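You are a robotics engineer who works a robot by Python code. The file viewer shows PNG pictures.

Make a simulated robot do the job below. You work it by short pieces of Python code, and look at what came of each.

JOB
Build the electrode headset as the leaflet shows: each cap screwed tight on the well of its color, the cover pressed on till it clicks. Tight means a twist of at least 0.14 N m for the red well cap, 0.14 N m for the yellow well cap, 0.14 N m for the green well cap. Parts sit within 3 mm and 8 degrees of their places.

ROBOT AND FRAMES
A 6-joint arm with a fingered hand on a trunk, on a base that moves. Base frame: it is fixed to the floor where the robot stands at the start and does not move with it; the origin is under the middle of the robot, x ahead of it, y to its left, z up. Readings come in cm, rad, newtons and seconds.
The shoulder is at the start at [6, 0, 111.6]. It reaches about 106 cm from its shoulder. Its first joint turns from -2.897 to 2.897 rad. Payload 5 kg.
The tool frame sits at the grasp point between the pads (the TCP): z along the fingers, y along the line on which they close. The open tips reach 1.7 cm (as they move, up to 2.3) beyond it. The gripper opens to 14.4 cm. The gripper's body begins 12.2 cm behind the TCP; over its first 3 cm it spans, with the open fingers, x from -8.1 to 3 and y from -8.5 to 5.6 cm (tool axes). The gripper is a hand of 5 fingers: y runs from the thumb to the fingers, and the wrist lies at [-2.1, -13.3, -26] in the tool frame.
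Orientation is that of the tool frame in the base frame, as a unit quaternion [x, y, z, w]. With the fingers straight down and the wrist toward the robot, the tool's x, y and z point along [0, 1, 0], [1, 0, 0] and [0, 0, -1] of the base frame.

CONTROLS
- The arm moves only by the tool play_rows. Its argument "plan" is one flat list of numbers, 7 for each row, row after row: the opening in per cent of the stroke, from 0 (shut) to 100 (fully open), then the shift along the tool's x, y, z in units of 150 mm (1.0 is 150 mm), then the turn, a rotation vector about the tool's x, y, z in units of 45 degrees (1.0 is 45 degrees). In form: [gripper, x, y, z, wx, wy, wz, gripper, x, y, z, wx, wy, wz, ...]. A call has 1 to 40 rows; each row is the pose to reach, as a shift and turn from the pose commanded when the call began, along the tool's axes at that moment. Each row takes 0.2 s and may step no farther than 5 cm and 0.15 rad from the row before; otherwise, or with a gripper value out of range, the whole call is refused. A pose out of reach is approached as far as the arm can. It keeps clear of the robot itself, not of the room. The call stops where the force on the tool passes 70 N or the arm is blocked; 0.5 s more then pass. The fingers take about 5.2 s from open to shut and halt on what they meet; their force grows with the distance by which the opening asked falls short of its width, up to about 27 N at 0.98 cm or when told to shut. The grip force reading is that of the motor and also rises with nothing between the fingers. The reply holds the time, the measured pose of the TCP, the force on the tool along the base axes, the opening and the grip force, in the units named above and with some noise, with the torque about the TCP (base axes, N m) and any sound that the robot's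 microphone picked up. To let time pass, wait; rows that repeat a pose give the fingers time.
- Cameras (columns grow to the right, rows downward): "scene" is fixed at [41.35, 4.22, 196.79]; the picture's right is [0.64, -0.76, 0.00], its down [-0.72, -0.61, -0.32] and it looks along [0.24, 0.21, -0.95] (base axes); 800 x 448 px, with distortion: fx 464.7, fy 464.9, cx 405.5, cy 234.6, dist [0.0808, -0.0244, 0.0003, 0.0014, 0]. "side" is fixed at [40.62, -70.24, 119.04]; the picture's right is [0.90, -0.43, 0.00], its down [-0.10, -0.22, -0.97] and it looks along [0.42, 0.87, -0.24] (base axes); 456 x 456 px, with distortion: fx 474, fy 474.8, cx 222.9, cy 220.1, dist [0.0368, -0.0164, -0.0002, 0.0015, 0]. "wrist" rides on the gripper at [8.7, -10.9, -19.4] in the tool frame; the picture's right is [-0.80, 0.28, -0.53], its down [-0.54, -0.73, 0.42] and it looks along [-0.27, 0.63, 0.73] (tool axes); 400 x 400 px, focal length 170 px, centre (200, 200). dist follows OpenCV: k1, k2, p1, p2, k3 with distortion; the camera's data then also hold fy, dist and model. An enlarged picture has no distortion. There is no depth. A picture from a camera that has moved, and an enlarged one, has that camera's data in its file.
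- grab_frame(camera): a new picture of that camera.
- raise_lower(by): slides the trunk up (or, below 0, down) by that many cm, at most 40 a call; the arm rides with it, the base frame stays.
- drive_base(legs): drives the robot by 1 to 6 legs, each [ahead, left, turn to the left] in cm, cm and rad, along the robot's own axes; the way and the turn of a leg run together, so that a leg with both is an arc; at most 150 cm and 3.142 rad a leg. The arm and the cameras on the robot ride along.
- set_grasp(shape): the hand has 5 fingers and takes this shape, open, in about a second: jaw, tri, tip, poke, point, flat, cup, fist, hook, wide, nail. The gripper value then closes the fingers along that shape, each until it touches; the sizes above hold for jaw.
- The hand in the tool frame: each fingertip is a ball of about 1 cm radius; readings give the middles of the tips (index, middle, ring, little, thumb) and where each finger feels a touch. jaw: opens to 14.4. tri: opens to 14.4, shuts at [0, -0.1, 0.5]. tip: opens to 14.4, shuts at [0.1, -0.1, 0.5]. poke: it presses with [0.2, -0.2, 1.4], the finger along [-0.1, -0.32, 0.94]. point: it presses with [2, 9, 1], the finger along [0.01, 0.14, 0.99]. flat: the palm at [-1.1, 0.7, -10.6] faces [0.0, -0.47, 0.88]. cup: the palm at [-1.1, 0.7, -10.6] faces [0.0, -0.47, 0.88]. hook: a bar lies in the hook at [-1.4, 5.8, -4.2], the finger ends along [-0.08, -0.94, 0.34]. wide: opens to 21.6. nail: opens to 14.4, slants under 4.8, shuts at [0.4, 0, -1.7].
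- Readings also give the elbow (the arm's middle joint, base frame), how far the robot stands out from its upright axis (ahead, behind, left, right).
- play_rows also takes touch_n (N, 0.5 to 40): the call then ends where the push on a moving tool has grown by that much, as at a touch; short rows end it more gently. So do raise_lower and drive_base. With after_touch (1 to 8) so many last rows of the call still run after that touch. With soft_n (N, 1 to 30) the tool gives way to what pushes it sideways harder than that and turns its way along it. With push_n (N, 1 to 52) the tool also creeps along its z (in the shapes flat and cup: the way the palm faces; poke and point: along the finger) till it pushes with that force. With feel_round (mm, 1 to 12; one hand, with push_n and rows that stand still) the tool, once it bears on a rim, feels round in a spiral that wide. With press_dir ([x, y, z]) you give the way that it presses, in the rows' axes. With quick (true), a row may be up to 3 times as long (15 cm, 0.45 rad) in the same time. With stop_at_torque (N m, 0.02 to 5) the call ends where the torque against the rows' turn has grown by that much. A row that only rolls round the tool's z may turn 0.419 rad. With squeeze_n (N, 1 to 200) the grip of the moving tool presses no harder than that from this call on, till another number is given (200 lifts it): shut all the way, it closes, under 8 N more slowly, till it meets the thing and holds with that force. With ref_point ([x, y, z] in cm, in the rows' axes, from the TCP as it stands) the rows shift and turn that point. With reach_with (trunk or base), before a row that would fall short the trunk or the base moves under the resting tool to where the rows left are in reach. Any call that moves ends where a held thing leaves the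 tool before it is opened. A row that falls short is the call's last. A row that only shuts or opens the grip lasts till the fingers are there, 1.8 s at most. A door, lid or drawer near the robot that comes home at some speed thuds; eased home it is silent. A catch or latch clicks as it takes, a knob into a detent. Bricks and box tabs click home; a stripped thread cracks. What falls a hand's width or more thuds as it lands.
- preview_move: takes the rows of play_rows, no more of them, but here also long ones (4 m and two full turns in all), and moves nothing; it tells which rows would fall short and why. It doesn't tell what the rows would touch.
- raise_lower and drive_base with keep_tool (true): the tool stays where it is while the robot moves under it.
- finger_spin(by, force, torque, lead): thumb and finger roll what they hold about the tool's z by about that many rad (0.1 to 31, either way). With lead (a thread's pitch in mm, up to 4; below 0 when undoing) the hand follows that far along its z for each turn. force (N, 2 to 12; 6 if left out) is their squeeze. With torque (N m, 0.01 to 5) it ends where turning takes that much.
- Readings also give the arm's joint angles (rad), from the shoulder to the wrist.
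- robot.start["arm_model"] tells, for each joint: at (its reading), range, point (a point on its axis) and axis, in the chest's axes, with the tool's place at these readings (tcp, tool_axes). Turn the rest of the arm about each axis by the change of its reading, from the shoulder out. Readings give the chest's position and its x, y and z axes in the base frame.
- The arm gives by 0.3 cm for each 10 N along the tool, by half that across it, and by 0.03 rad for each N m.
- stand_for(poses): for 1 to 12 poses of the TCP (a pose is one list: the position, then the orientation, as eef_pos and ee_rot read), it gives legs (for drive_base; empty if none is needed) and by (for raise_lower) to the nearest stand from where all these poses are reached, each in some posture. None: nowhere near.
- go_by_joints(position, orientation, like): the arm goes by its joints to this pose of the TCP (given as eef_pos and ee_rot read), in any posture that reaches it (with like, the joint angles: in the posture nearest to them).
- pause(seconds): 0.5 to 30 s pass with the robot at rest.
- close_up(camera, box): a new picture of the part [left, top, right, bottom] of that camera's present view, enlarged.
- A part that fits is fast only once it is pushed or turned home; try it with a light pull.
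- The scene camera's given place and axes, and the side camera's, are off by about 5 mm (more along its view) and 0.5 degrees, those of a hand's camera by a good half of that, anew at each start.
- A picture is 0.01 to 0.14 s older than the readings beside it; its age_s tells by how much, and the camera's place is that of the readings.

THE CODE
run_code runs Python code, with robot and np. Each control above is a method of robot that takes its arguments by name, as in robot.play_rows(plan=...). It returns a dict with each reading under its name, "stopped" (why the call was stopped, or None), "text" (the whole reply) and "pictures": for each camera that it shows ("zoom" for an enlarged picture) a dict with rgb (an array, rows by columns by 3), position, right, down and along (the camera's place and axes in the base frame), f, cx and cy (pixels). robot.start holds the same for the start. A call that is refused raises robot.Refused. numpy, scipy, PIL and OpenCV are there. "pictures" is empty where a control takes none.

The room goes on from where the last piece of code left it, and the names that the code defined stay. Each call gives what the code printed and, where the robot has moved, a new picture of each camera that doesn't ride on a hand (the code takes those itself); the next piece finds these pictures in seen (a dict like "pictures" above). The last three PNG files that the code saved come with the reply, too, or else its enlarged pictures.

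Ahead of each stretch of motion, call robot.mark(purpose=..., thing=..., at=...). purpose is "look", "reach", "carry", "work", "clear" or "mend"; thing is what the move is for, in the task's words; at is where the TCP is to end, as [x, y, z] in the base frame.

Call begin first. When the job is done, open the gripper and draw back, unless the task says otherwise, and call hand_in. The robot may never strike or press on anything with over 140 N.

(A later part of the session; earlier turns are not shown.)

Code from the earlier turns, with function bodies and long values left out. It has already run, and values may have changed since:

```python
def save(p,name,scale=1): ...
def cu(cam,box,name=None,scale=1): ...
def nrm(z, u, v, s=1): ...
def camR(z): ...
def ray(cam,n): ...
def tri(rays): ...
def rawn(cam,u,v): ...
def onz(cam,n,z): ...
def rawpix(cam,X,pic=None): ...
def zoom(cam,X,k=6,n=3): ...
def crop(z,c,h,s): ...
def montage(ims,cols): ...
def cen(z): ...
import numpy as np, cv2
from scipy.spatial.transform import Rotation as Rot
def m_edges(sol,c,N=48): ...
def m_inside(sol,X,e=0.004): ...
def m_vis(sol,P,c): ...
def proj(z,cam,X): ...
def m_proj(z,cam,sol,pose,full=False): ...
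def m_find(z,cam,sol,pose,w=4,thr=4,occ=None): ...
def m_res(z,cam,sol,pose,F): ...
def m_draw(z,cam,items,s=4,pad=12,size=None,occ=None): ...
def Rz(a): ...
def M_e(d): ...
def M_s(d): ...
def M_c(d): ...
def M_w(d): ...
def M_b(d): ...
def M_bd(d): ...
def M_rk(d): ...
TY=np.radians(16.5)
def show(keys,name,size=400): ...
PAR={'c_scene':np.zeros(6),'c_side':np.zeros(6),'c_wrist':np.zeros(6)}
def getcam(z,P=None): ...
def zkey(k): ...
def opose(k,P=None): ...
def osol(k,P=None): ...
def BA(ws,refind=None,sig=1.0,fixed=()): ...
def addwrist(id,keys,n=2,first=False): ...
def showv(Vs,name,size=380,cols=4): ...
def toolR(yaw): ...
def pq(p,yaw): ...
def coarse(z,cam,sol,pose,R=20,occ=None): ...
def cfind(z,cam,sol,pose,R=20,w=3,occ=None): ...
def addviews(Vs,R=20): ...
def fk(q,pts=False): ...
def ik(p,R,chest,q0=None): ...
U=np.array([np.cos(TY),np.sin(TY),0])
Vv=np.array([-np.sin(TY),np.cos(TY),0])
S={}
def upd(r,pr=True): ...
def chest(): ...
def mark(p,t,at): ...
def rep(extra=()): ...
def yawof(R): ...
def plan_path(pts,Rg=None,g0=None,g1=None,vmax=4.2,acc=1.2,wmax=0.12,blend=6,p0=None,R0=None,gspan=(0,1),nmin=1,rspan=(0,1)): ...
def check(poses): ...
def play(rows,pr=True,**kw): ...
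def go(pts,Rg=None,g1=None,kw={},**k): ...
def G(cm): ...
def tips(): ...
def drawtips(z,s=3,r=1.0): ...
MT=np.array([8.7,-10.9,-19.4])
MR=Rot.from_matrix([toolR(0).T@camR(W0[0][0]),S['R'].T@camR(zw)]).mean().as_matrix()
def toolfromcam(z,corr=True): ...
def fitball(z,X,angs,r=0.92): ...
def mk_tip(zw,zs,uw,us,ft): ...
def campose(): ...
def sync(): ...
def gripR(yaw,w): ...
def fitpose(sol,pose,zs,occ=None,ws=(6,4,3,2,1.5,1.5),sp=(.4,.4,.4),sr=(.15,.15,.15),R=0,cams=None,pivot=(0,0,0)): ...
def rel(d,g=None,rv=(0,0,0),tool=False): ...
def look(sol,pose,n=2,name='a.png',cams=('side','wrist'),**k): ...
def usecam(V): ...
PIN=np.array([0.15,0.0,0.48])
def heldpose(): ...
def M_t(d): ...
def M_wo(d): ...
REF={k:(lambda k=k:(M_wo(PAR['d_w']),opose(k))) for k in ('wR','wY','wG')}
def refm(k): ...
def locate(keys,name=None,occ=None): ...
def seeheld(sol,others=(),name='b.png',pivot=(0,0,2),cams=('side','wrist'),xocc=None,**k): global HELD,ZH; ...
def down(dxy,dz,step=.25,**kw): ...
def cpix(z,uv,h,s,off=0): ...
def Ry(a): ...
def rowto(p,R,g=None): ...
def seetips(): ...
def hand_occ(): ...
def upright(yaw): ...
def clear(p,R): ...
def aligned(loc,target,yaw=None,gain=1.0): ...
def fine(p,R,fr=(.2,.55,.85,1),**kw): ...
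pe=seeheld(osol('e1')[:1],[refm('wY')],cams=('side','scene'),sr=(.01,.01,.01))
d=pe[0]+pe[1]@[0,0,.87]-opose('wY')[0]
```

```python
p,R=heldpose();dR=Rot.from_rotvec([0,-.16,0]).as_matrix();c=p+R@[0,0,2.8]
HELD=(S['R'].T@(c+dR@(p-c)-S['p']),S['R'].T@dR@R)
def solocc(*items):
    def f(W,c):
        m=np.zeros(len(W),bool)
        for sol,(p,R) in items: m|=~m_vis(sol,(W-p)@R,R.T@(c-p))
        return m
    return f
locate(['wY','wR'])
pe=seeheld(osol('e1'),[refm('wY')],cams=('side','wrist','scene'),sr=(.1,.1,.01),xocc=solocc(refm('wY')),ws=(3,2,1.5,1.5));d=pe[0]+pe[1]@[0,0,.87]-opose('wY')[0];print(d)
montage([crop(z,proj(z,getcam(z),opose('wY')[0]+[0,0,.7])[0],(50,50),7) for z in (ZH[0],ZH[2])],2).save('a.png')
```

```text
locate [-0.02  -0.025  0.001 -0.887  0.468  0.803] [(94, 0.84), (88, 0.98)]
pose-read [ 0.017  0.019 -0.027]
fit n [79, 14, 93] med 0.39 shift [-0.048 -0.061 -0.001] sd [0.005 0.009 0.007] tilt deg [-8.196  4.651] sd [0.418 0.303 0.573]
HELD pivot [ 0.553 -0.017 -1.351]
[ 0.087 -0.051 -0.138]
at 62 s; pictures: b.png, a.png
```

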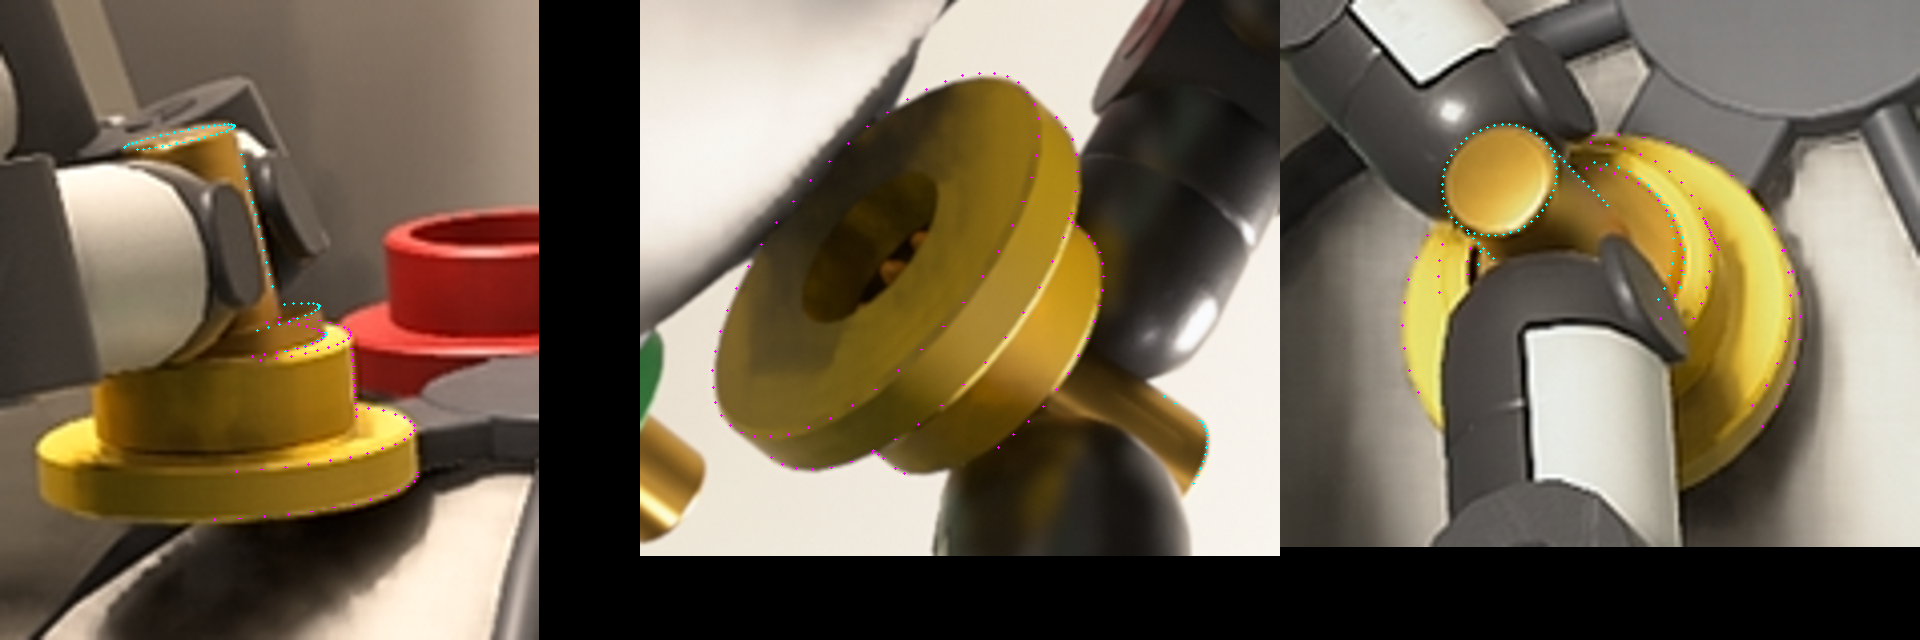

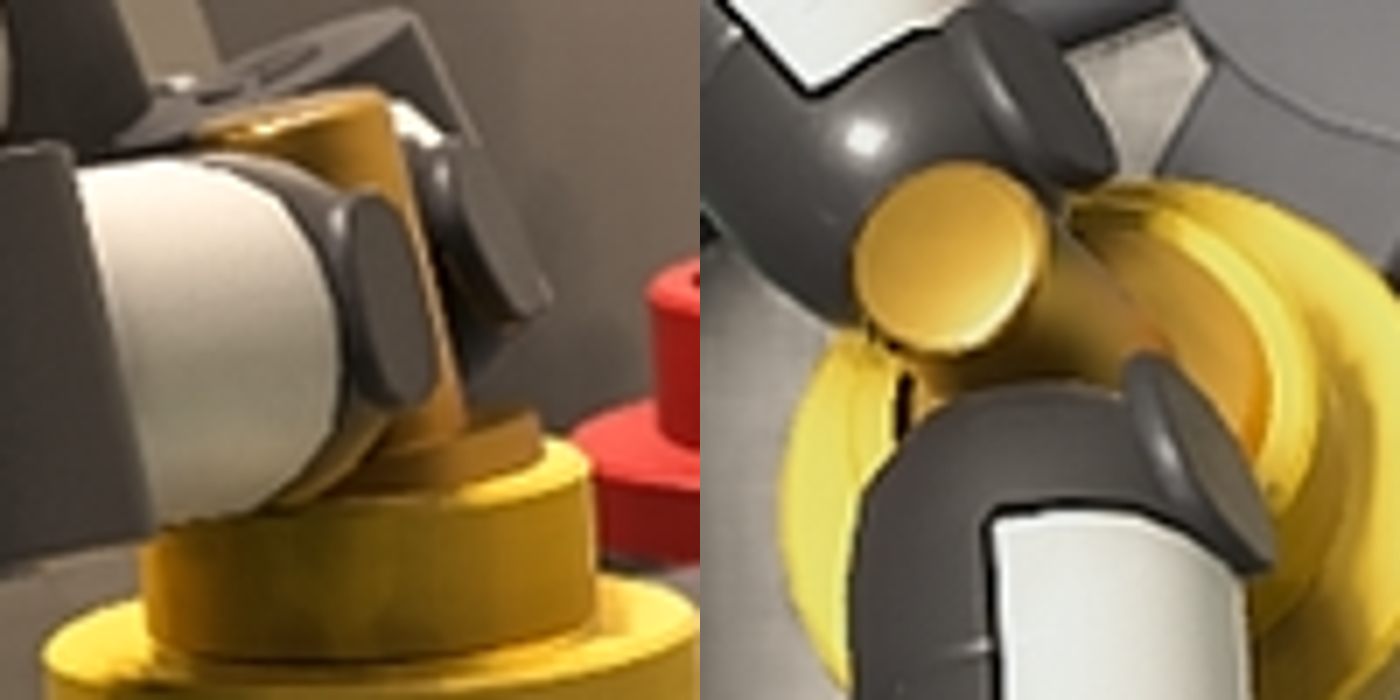

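```python
w=opose('wY')[0]
rows=[rowto(*aligned([0,0,.87],w+[dx,dy,h],gain=g)) for dx,dy,h,g in ((.02,-.01,-.1,0),(-.03,.02,-.1,.1),(-.03,.02,-.12,.35),(-.02,.01,-.16,.65),(-.01,0,-.2,.9),(-.01,0,-.22,1))]
play(rows,touch_n=4)
locate(['wY','wR'])
pe=seeheld(osol('e1'),[refm('wY')],cams=('side','wrist','scene'),sr=(.1,.1,.01),xocc=solocc(refm('wY')),ws=(4,3,2,1.5,1.5));d=pe[0]+pe[1]@[0,0,.87]-opose('wY')[0];print(d)
```

```text
clock: 64.2 | eef_pos: [62.97, 52.94, 97.42] | ee_rot: [0.137, 0.672, -0.149, 0.713] | ft_force: [-0.3, -0.3, 0.4] | wrist_torque: [-0.01, 0.01, 0.04] | grip_width: 0.64 | gripper_force: 2.7 | fingertips: [[0.46, 1.26, -1.56], [-1.27, -0.45, -7.59], [-3.56, -0.83, -8.72], [-5.13, -1.02, -9.5], [0.31, -1.63, -1.67]] | touch: [[0.61, 0.67, -1.52], -, -, -, [0.38, -0.71, -1.38]] | joints allow a turn about the tool's z of: [0.698, -2.269]
locate [-0.003 -0.04  -0.024 -0.184  0.979  0.746] [(100, 0.46), (98, 0.9)]
pose-read [0.064 0.085 0.051]
fit n [75, 15, 90] med 0.31 shift [ 0.064 -0.011 -0.001] sd [0.006 0.012 0.006] tilt deg [ 3.428 -1.215] sd [0.47  0.296 0.573]
HELD pivot [ 0.559 -0.001 -1.289]
[ 0.05   0.013 -0.216]
at 64 s; pictures: scene, side, b.png
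```

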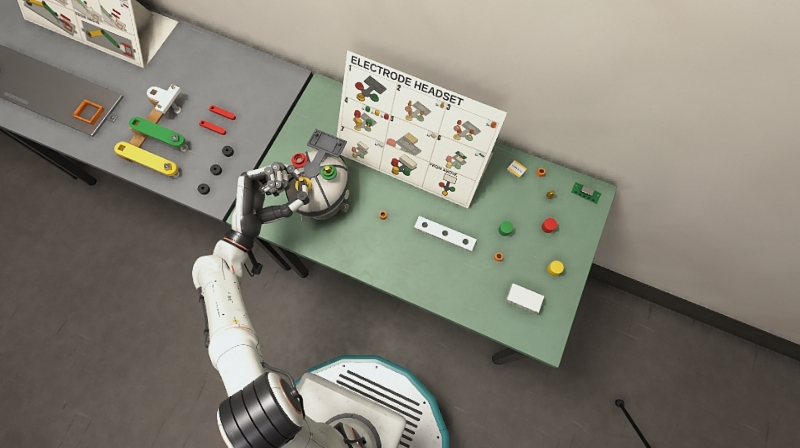

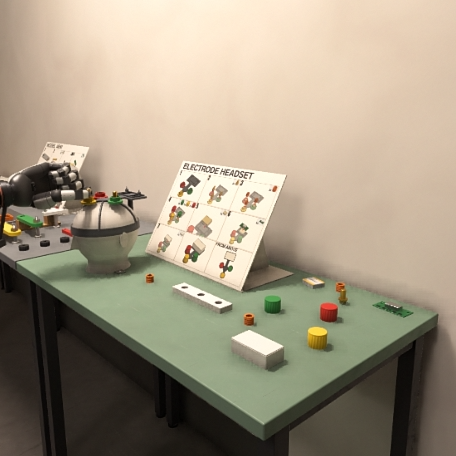

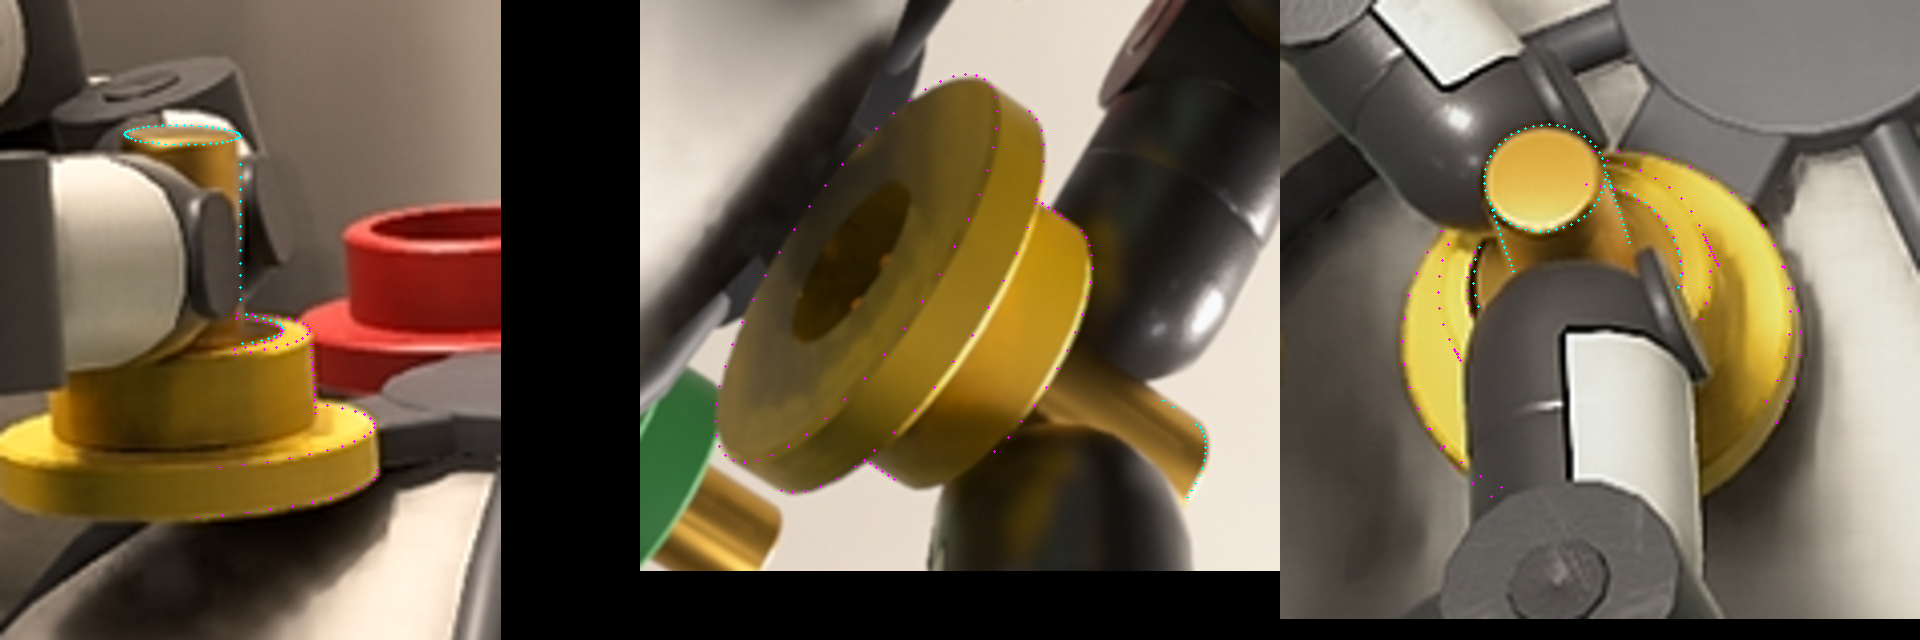

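```python
mark('clear','electrode',S['p']+[0,0,5])
play([rel([0,0,0],G(2.1))])
HELD=(S['R'].T@(w+[0,0,-1.86]-S['p']),S['R'].T)
pe=seeheld(osol('e1')[:1],[refm('wY')],cams=('side','scene'),sr=(.05,.05,.01),xocc=solocc(refm('wY')));d=pe[0]+pe[1]@[0,0,.87]-opose('wY')[0];print(d)
```

```text
clock: 65.7 | eef_pos: [62.95, 52.95, 97.41] | ee_rot: [0.136, 0.671, -0.149, 0.713] | ft_force: [0.4, 0.8, 0.1] | mean force: [-0.26, -0.06, 0.25] | wrist_torque: [0.03, 0.0, 0.02] | grip_width: 2.19 | gripper_force: 0.0 | fingertips: [[0.43, 2.21, -1.68], [-1.29, -0.56, -6.8], [-3.53, -0.78, -7.92], [-5.15, -1.01, -8.9], [0.26, -2.23, -1.85]] | joints allow a turn about the tool's z of: [0.698, -2.269]
fit n [33, 72] med 0.35 shift [ 0.103  0.099 -0.015] sd [0.012 0.025 0.011] tilt deg [-0.476 -2.79 ] sd [0.957 0.646 0.573]
HELD pivot [ 1.279  0.204 -1.344]
[ 0.112  0.154 -1.003]
at 66 s; pictures: scene, side, b.png
```

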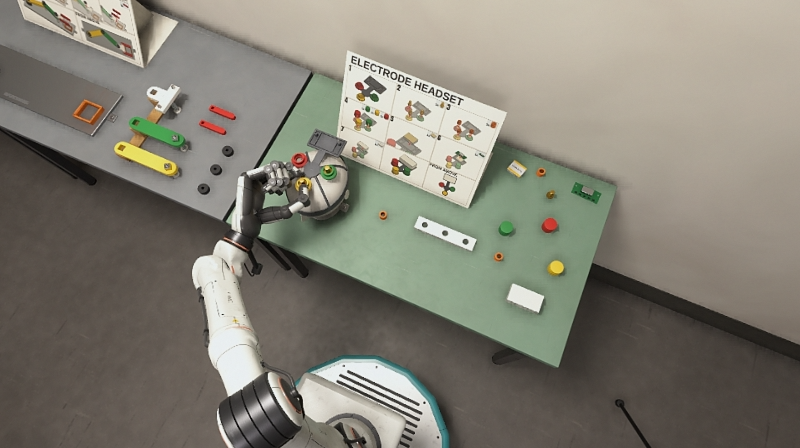

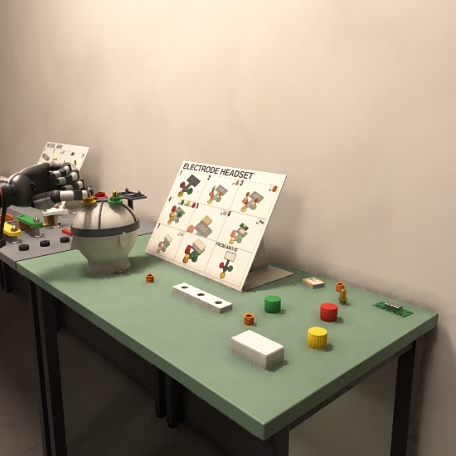

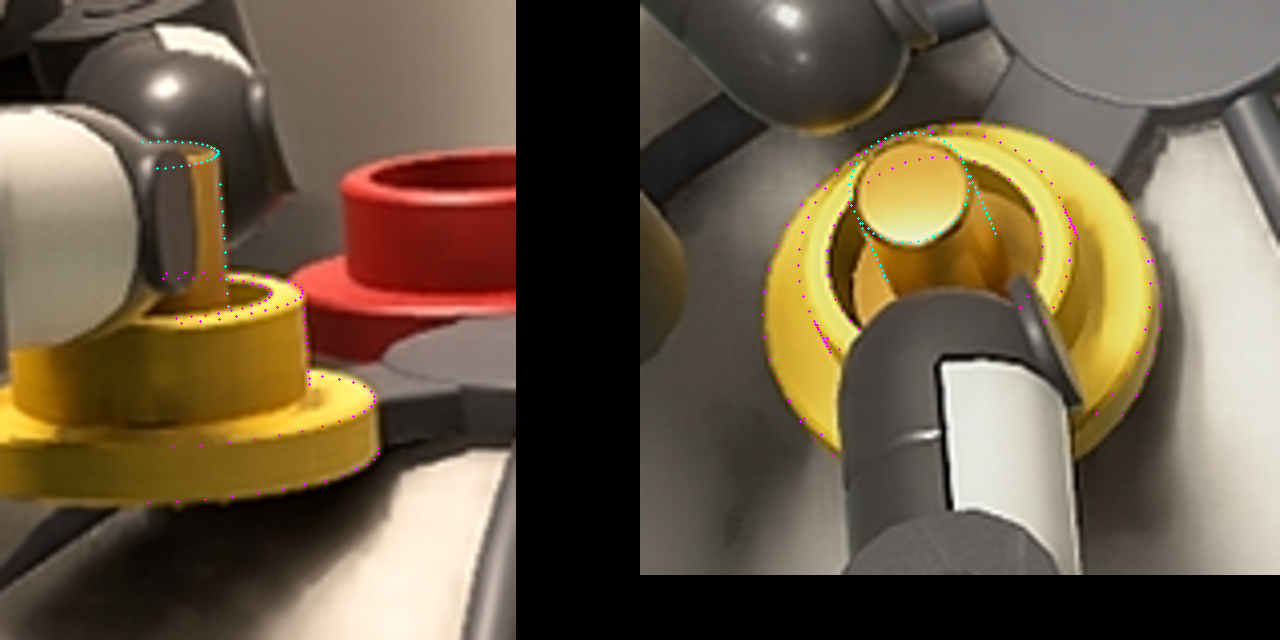

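```python
def go(pts,Rg=None,g1=None,kw={},**k):
    rows,poses=plan_path(pts,Rg,g1=g1,**k)
    if len(rows)>7:
        assert check(poses)<0.3
        pv=robot.preview_move(plan=[float(x) for x in rows.ravel()])['text'];assert pv.startswith('every row'),pv
    return play(rows,**kw)
Rg=gripR(TY-np.radians(10),1.17)
mark('reach','electrode',opose('e3')[0]+[0,0,3.2])
go([S['p']+[0,0,6],U*81+Vv*12+[0,0,102],U*85+Vv*-6+[0,0,96]],Rg,rspan=(.1,1),blend=8,vmax=3.2,acc=.9)
upd(robot.drive_base(legs=[[9.5,0,0]]),'full')
upd(robot.set_grasp(shape='tip'));S['g']=100.;sync()
pg=opose('e3')[0]+[0,0,2.7]-Rg@PIN
go([pg+[0,0,7],pg+[0,0,2.6]],Rg,G(2.4),gspan=(0,.01),nmin=21,kw=dict(squeeze_n=10))
save(robot.grab_frame(camera='wrist')['pictures']['wrist'],'a.png',2)
```

```text
rows 21 err 0.0 qmin [-1.017 -0.086  1.647 -2.366  0.765 -0.139] qmax [ 0.123  0.236  2.036 -0.269  1.451  0.47 ] step 0.18
clock: 70.8 | eef_pos: [83.04, 18.52, 95.92] | ee_rot: [0.667, 0.745, 0.024, 0.019] | ft_force: [0.0, 0.4, -0.8] | wrist_torque: [0.01, 0.02, 0.0] | grip_width: 2.25 | gripper_force: 0.1 | fingertips: [[0.43, 2.21, -1.68], [-1.33, -0.58, -6.68], [-3.55, -0.93, -7.97], [-5.16, -1.19, -8.87], [0.26, -2.23, -1.85]] | joints allow a turn about the tool's z of: [1.92, -1.92]
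clock: 72.2
eef_pos: [91.97, 21.14, 95.83]
ee_rot: [0.667, 0.744, 0.022, 0.019]
ft_force: [0.0, 0.9, -0.3]
wrist_torque: [0.01, 0.0, -0.03]
grip_width: 2.25
gripper_force: 0.1
shape: nail
fingertips: [[0.43, 2.21, -1.68], [-1.33, -0.58, -6.68], [-3.55, -0.93, -7.97], [-5.16, -1.19, -8.87], [0.26, -2.23, -1.85]]
joint angles: [0.117, 0.063, 0.0, 1.662, -0.274, 0.831, -0.124]
elbow: [36.92, 10.08, 123.48]
trunk travel left (down, up): [-29.5, 29.5]
robot x, y, heading: [24.9, 7.64, 0.291]
stands out: [76.0, 31.9, 31.9, 31.9]
chest position: [25.24, 7.43, 88.54]
chest axes: [[0.9583, 0.2858, -0.001], [-0.2858, 0.9583, -0.0003], [0.0009, 0.0005, 1.0]]
clock: 73.2 | eef_pos: [91.96, 21.14, 95.87] | ee_rot: [0.667, 0.745, 0.022, 0.019] | ft_force: [0.3, -0.1, -0.2] | wrist_torque: [0.01, -0.01, 0.02] | grip_width: 13.99 | gripper_force: 0.1 | fingertips: [[-0.07, 8.12, 0.43], [-1.29, -0.49, -6.78], [-3.55, -0.93, -7.97], [-5.16, -1.19, -8.87], [0.15, -8.16, 0.3]]
cam-read [0.07  0.143 0.066] [1.27  0.597 0.938]
rows 21 err 0.0 qmin [ 0.117  0.068  1.301 -0.277  0.659 -0.547] qmax [ 0.387  0.56   1.66   0.085  0.828 -0.122] step 0.03
clock: 77.8 | eef_pos: [107.42, 6.77, 81.82] | ee_rot: [0.667, 0.745, 0.022, 0.019] | ft_force: [0.3, 0.6, 0.6] | wrist_torque: [0.04, -0.04, 0.0] | grip_width: 2.2 | gripper_force: 0.2 | fingertips: [[0.09, 2.16, 0.64], [-1.22, -0.45, -6.73], [-3.55, -0.93, -7.97], [-5.24, -1.12, -8.79], [0.0, -2.28, 0.39]] | joints allow a turn about the tool's z of: [1.745, -1.047]
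at 78 s; pictures: scene, side, a.png
```

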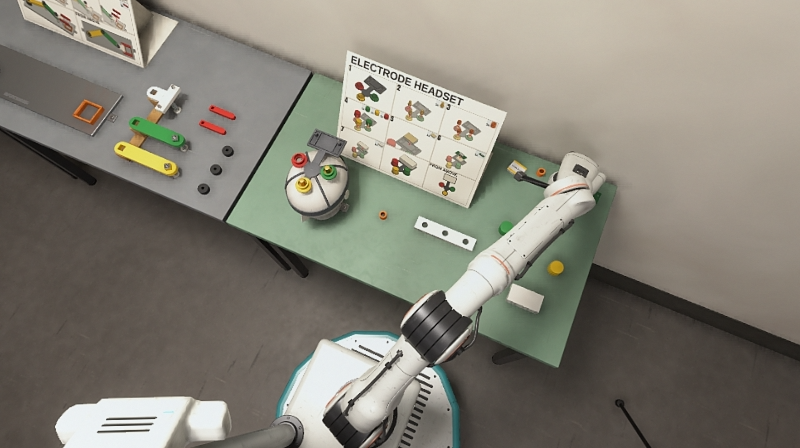

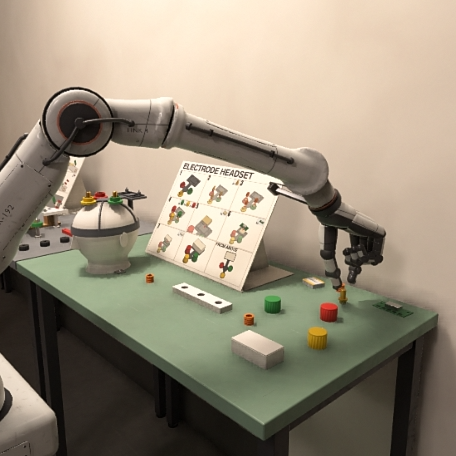

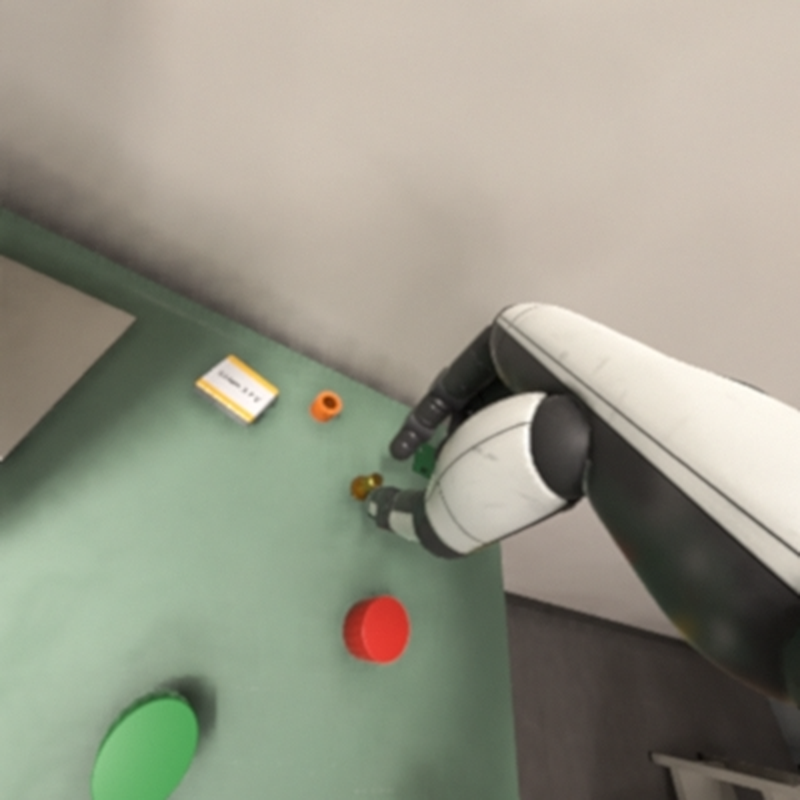

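```python
V5=addwrist('w5',['bt','s3','capR','capG']);SD=addviews(V5);rep(('o_e3','o_wG','o_bt'));showv(V5,'a.png');usecam(V5)
PIN=np.array([0.13,-0.07,0.5])
pg=opose('e3')[0]+[0,0,2.62]-Rg@PIN;print(S['p']-pg)
go([pg],Rg,vmax=1.,acc=.4)
locate(['bt','s3','capR','e3']);print(S['p']-pg)
seetips();
```

```text
bt [-2 -3]; s3 [-2 -3]; capR [-1 -5]; capG [-1 -6]; 
c_scene [ 0.168 -0.282 -0.745 -0.693 -0.888  0.376] [0.081 0.079 0.067]
c_side [-0.016  0.336  0.087  5.973  0.861  3.244] [0.064 0.037 0.063]
c_wrist [-0.332 -0.043  0.038 -5.94   4.987 -1.909] [0.021 0.023 0.034]
o_e3 [107.403   7.041   0.   ] [0.036 0.032 3.   ]
o_wG [68.149 51.254  0.   ] [0.037 0.032 3.   ]
o_bt [108.246  18.899  -0.015] [0.036 0.032 0.003]
z_table [75.991] [0.033]
z_w [95.93] [0.032]
z_t [95.312] [0.033]
v_w21 [0. 0. 0. 0. 0. 0.]
v_w22 [0. 0. 0. 0. 0. 0.]
v_w23 [0. 0. 0. 0. 0. 0.]
v_w24 [0. 0. 0. 0. 0. 0.]
v_w5 [ 0.007  0.024 -0.003 -0.876  0.512  0.65 ]
pose-read [-0.057 -0.038 -0.148]
[-0.095 -0.185  2.558]
clock: 79.3 | eef_pos: [107.48, 7.15, 79.14] | ee_rot: [0.663, 0.748, 0.024, 0.017] | ft_force: [0.5, -0.4, 0.5] | wrist_torque: [-0.01, 0.01, 0.0] | grip_width: 2.43 | gripper_force: 0.1 | fingertips: [[0.39, 2.17, 0.55], [-1.53, -0.53, -6.74], [-3.55, -0.93, -7.97], [-5.24, -1.12, -8.79], [0.0, -2.28, 0.39]] | joints allow a turn about the tool's z of: [0.0, -1.047]
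locate [ 0.094  0.157  0.026 -0.577  0.741  1.32 ] [(140, 0.52), (120, 0.12), (93, 0.33), (102, 0.54)]
pose-read [-0.049 -0.15  -0.073]
[-0.028  0.083 -0.047]
at 79 s; pictures: scene, side, a.png, b.png
```

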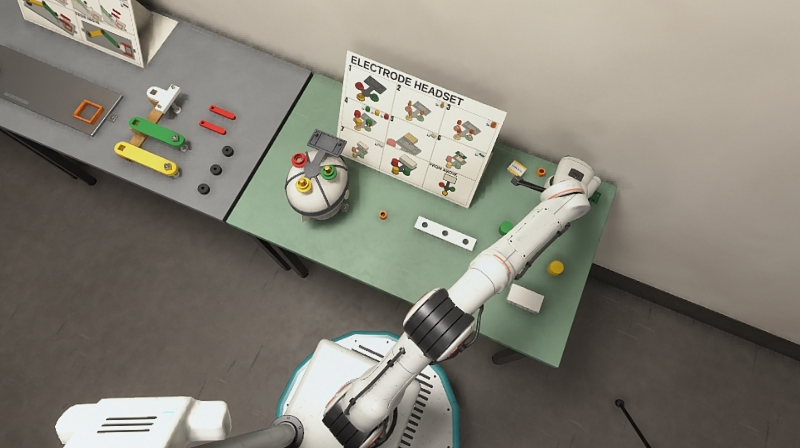

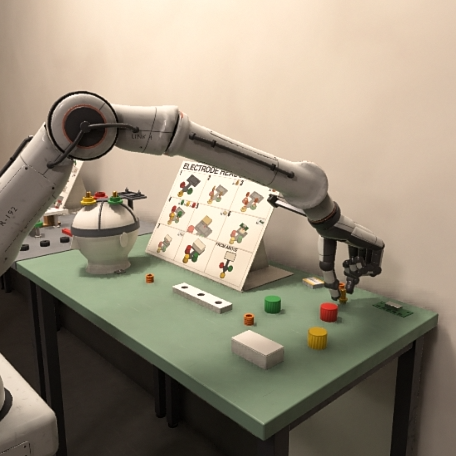

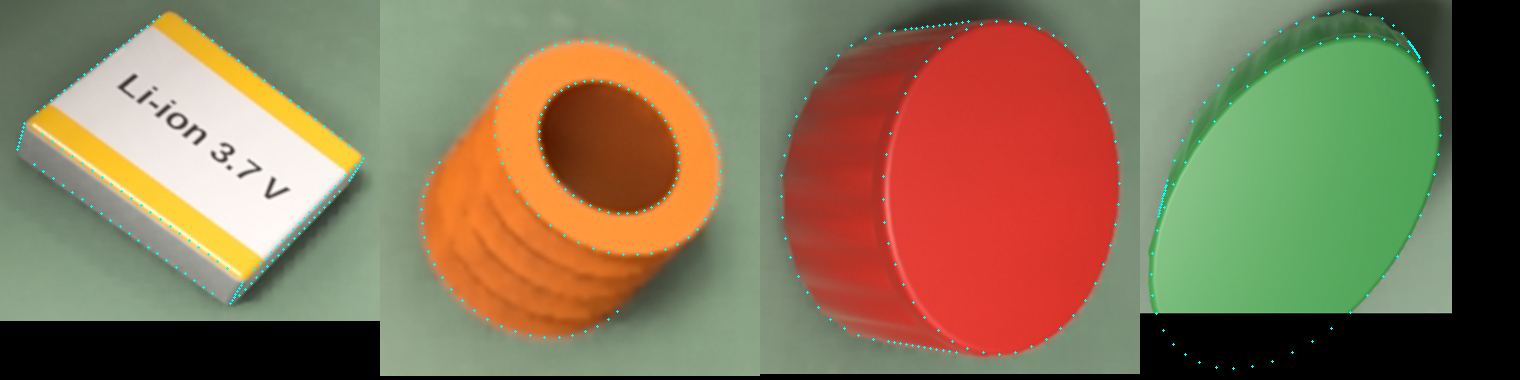

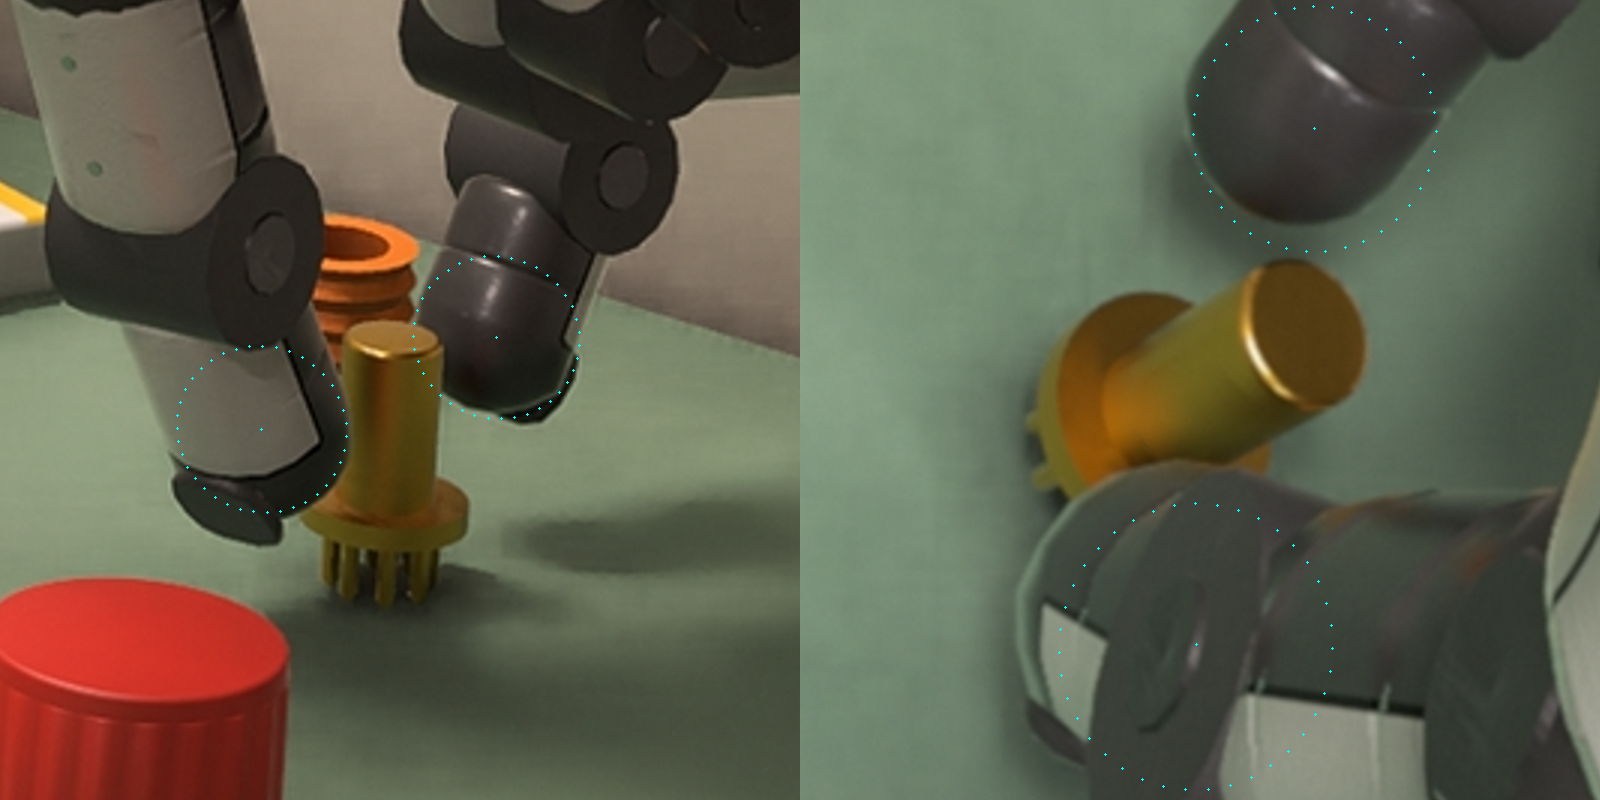

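```python
def holding(): 
    t=S['text'];return 'touch: [[' in t and ']]\n' in t.split('touch:')[1].split('\n')[0]+'\n'
play([rel([0.01,-.09,0]),rel([0.01,-.09,0],0)],squeeze_n=4);sync()
assert holding()
f=np.array(S['fingertips']);c=(f[0]+f[4])/2+[.05,.09,0.03]
HELD=(c+S['R'].T@np.array([0,0,-2.58]),S['R'].T.copy())
w=opose('wR')[0];Ri=upright(TY+np.radians(8));pg=w+[0,0,0.6]-Ri@HELD[0]
mark('carry','electrode',pg-[0,0,2.2])
go([S['p']+[0,0,9],U*84+Vv*-12+[0,0,95],pg-14*Vv+[0,0,5.5],pg+[0,0,4.5],pg],Ri,blend=8)
locate(['wR','wY','tray'],'a.png')
pe=seeheld(osol('e1'),[refm('wR')],R=8);print(pe[0]+pe[1]@[0,0,.87]-w)
```

```text
clock: 81.0 | eef_pos: [107.54, 6.98, 79.18] | ee_rot: [0.663, 0.748, 0.024, 0.017] | ft_force: [-0.1, -0.7, -1.3] | wrist_torque: [-0.06, 0.01, -0.01] | grip_width: 0.85 | gripper_force: 4.1 | fingertips: [[0.34, 1.51, 0.57], [-1.32, -0.49, -7.42], [-3.45, -1.06, -8.5], [-5.05, -1.05, -9.37], [-0.02, -1.3, 0.41]] | touch: [[0.1, 0.84, 0.52], -, -, -, [-0.29, -0.45, 0.52]] | joints allow a turn about the tool's z of: [0.0, -1.047]
cam-read [-0.028  0.096 -0.065] [ 2.346 -2.18   1.158]
rows 24 err 0.0 qmin [-0.787 -0.287  1.283 -0.81   0.622 -0.667] qmax [0.393 0.581 1.947 0.131 1.231 0.516] step 0.12
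clock: 87.1 | eef_pos: [65.65, 58.78, 99.48] | ee_rot: [0.542, 0.84, 0.023, 0.017] | ft_force: [0.0, 1.2, -1.1] | wrist_torque: [-0.01, 0.02, -0.03] | grip_width: 0.78 | gripper_force: 4.4 | fingertips: [[0.12, 1.55, 0.59], [-1.19, -0.34, -7.79], [-3.61, -0.78, -8.85], [-5.17, -0.81, -9.62], [-0.17, -1.32, 0.44]] | touch: [[-0.15, 0.75, 0.45], -, -, -, [-0.31, -0.34, 0.51]] | joints allow a turn about the tool's z of: [1.396, -2.269]
locate [ 0.096  0.019  0.094 -2.16   3.373  1.985] [(117, 0.57), (165, 0.27), (132, 0.85)]
pose-read [ 0.198 -0.04  -0.089]
fit n [75, 41] med 0.8 shift [0.223 0.014 0.056] sd [0.014 0.011 0.009] tilt deg [0.927 4.238] sd [0.573 0.495 2.29 ]
HELD pivot [0.129 0.374 1.056]
[0.277 0.018 1.3  ]
at 87 s; pictures: scene, side, a.png, b.png
```

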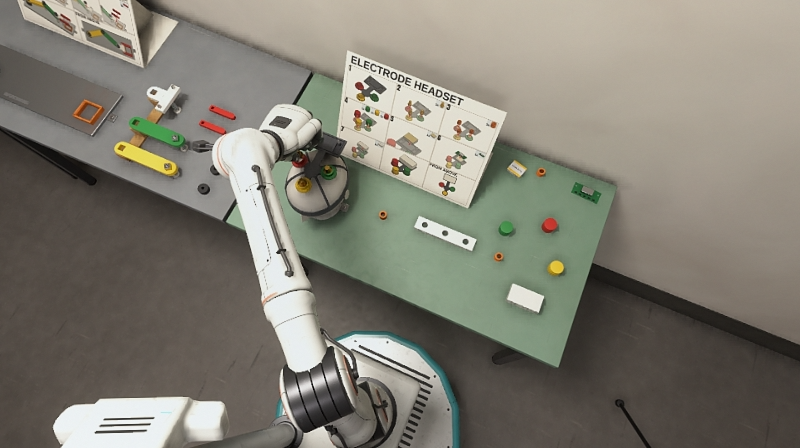

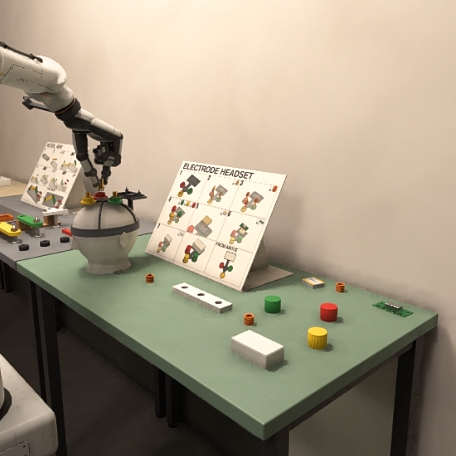

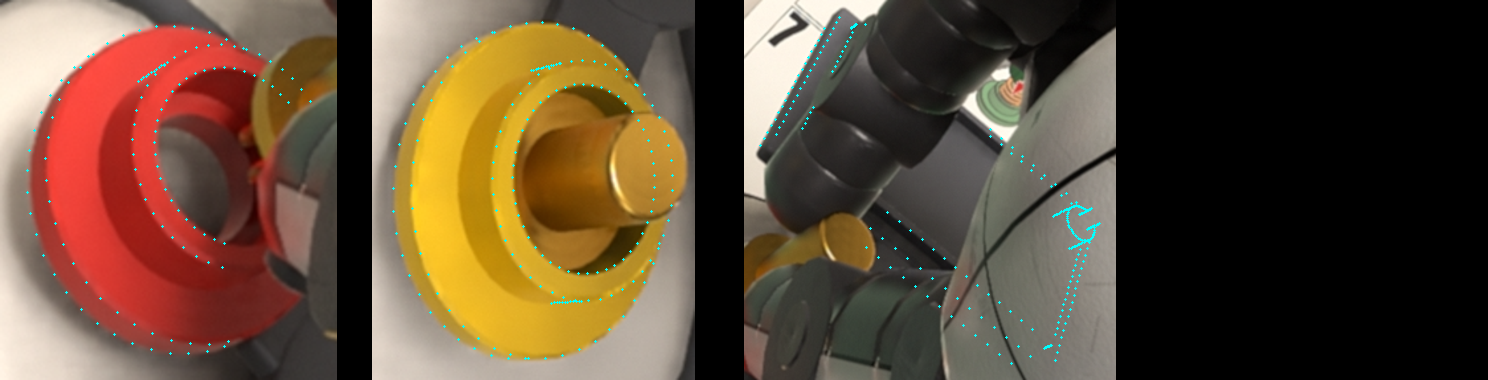

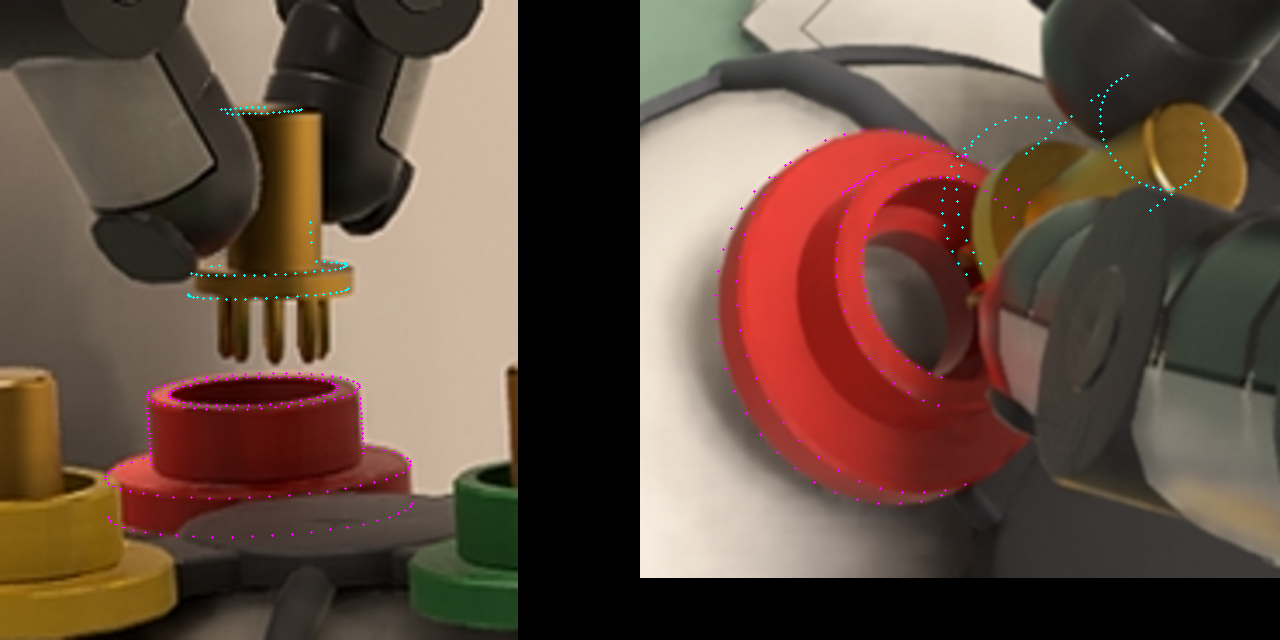

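```python
HM=np.zeros((800,800),np.uint8);cv2.fillPoly(HM,[np.array([(415,490),(432,425),(425,385),(485,318),(520,297),(600,310),(800,400),(800,712),(715,677),(585,515),(470,568),(425,562),(408,525)])],1)
_hand_occ=hand_occ
def hand_occ():
    o=_hand_occ();p,R=S['p'].copy(),S['R'].copy();cp=p+R@MT;cR=R@MR
    def occ(W,c):
        m=o(W,c)
        if np.linalg.norm(c-cp)<3:
            q=(W-c)@cR;u=np.clip((400+339*q[:,:2]/q[:,2:]).astype(int),0,799);m=m|(HM[u[:,1],u[:,0]]>0)
        return m
    return occ
def stem(k): return [('cyl',0,.584,-.6,1.37,0,0,'TS')]
for k in ('wY','wG'): REF[k]=(lambda k=k:(M_wo(PAR['d_w'])+[('cyl',0,.62,-.6,1.4,0,0,'')],opose(k)))
locate(['wR','wY','rk','capY'],'a.png')
HELD=(np.array([-.33,.22,.5])+S['R'].T@np.array([0,0,-2.58]),S['R'].T.copy())
pe=seeheld(osol('e1'),[refm('wR')],R=8);print(pe[0]+pe[1]@[0,0,.87]-w)
```

```text
locate [0.151 0.096 0.062 1.151 0.577 1.152] [(116, 0.36), (164, 0.28), (224, 0.14), (97, 0.43)]
pose-read [-0.015  0.004  0.008]
fit n [102, 65] med 0.22 shift [0.066 0.092 0.105] sd [0.007 0.007 0.005] tilt deg [4.524 1.212] sd [0.345 0.302 2.29 ]
HELD pivot [-0.272  0.29   0.98 ]
[ 0.274 -0.317  1.381]
at 87 s; pictures: a.png, b.png
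```

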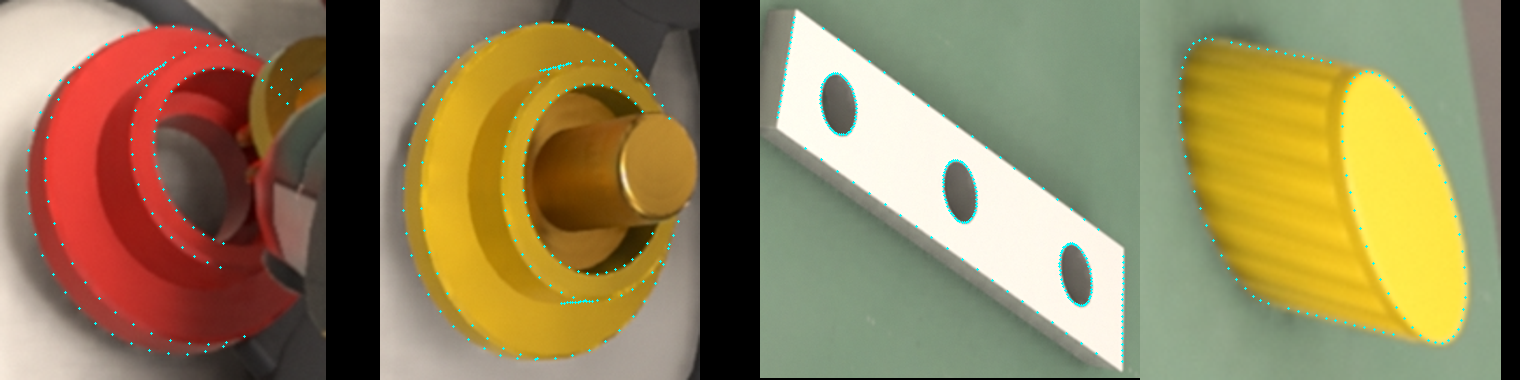

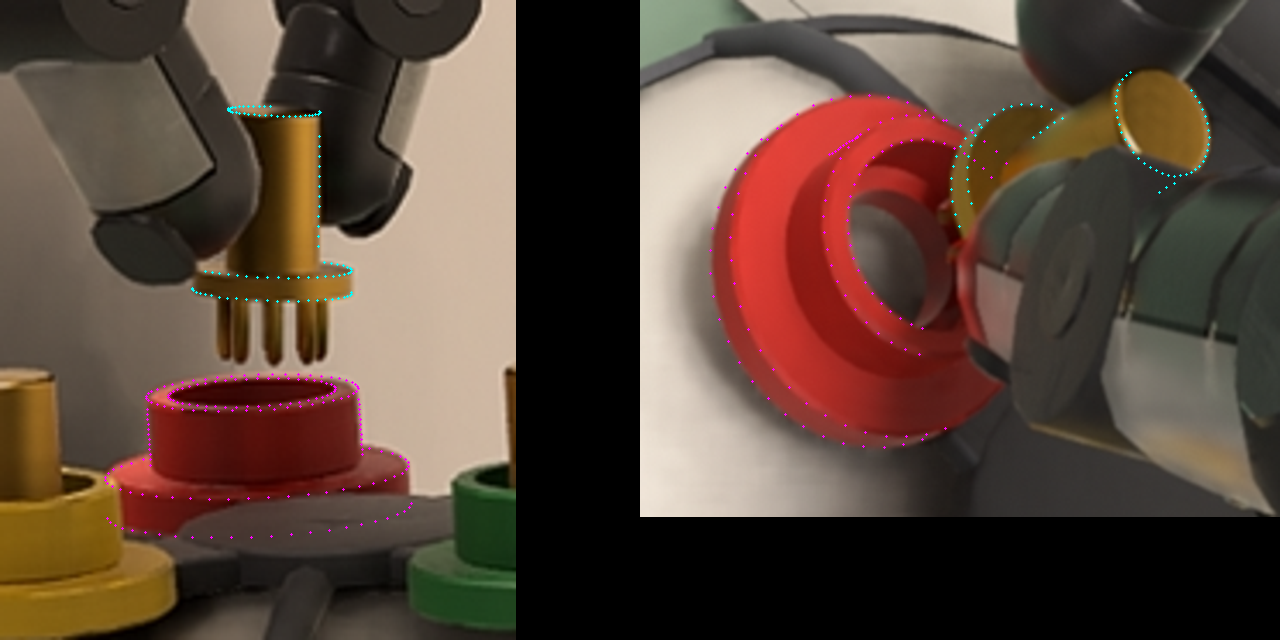

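```python
def approach(loc,target,yaw=None,lat=(.35,.8,1,1,1),ver=(.05,.25,.6,.88,1),gain=1.0,**kw):
    p,R=heldpose();c=p+R@np.array(loc,float);d=np.array(target)-c
    return play([rowto(*aligned(loc,c+d*[a,a,b],yaw,gain=a*gain)) for a,b in zip(lat,ver)],**kw)
approach([0,0,.87],w+[0,0,.3])
locate(['wR','wY','rk','capY'])
pe=seeheld(osol('e1'),[refm('wR')],ws=(3,2,1.5,1.5));d=pe[0]+pe[1]@[0,0,.87]-w;print(d)
```

```text
clock: 88.4 | eef_pos: [65.29, 58.98, 98.31] | ee_rot: [0.542, 0.838, 0.051, 0.042] | ft_force: [0.5, -0.2, 0.1] | wrist_torque: [0.01, -0.02, 0.0] | grip_width: 0.78 | gripper_force: 4.0 | fingertips: [[0.12, 1.55, 0.59], [-1.19, -0.34, -7.79], [-3.61, -0.78, -8.85], [-5.17, -0.81, -9.62], [-0.17, -1.32, 0.44]] | touch: [[-0.1, 0.82, 0.49], -, -, -, [-0.28, -0.29, 0.42]] | joints allow a turn about the tool's z of: [1.571, -2.443]
locate [ 0.092  0.053 -0.009  0.202  1.306  2.097] [(90, 0.4), (156, 0.42), (224, 0.13), (97, 0.5)]
pose-read [ 0.117 -0.022 -0.102]
fit n [102, 67] med 0.28 shift [0.007 0.014 0.02 ] sd [0.007 0.007 0.005] tilt deg [0.322 0.191] sd [0.334 0.317 2.292]
HELD pivot [-0.263  0.304  0.962]
[ 0.006 -0.051  0.238]
at 88 s; pictures: scene, side, b.png
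```

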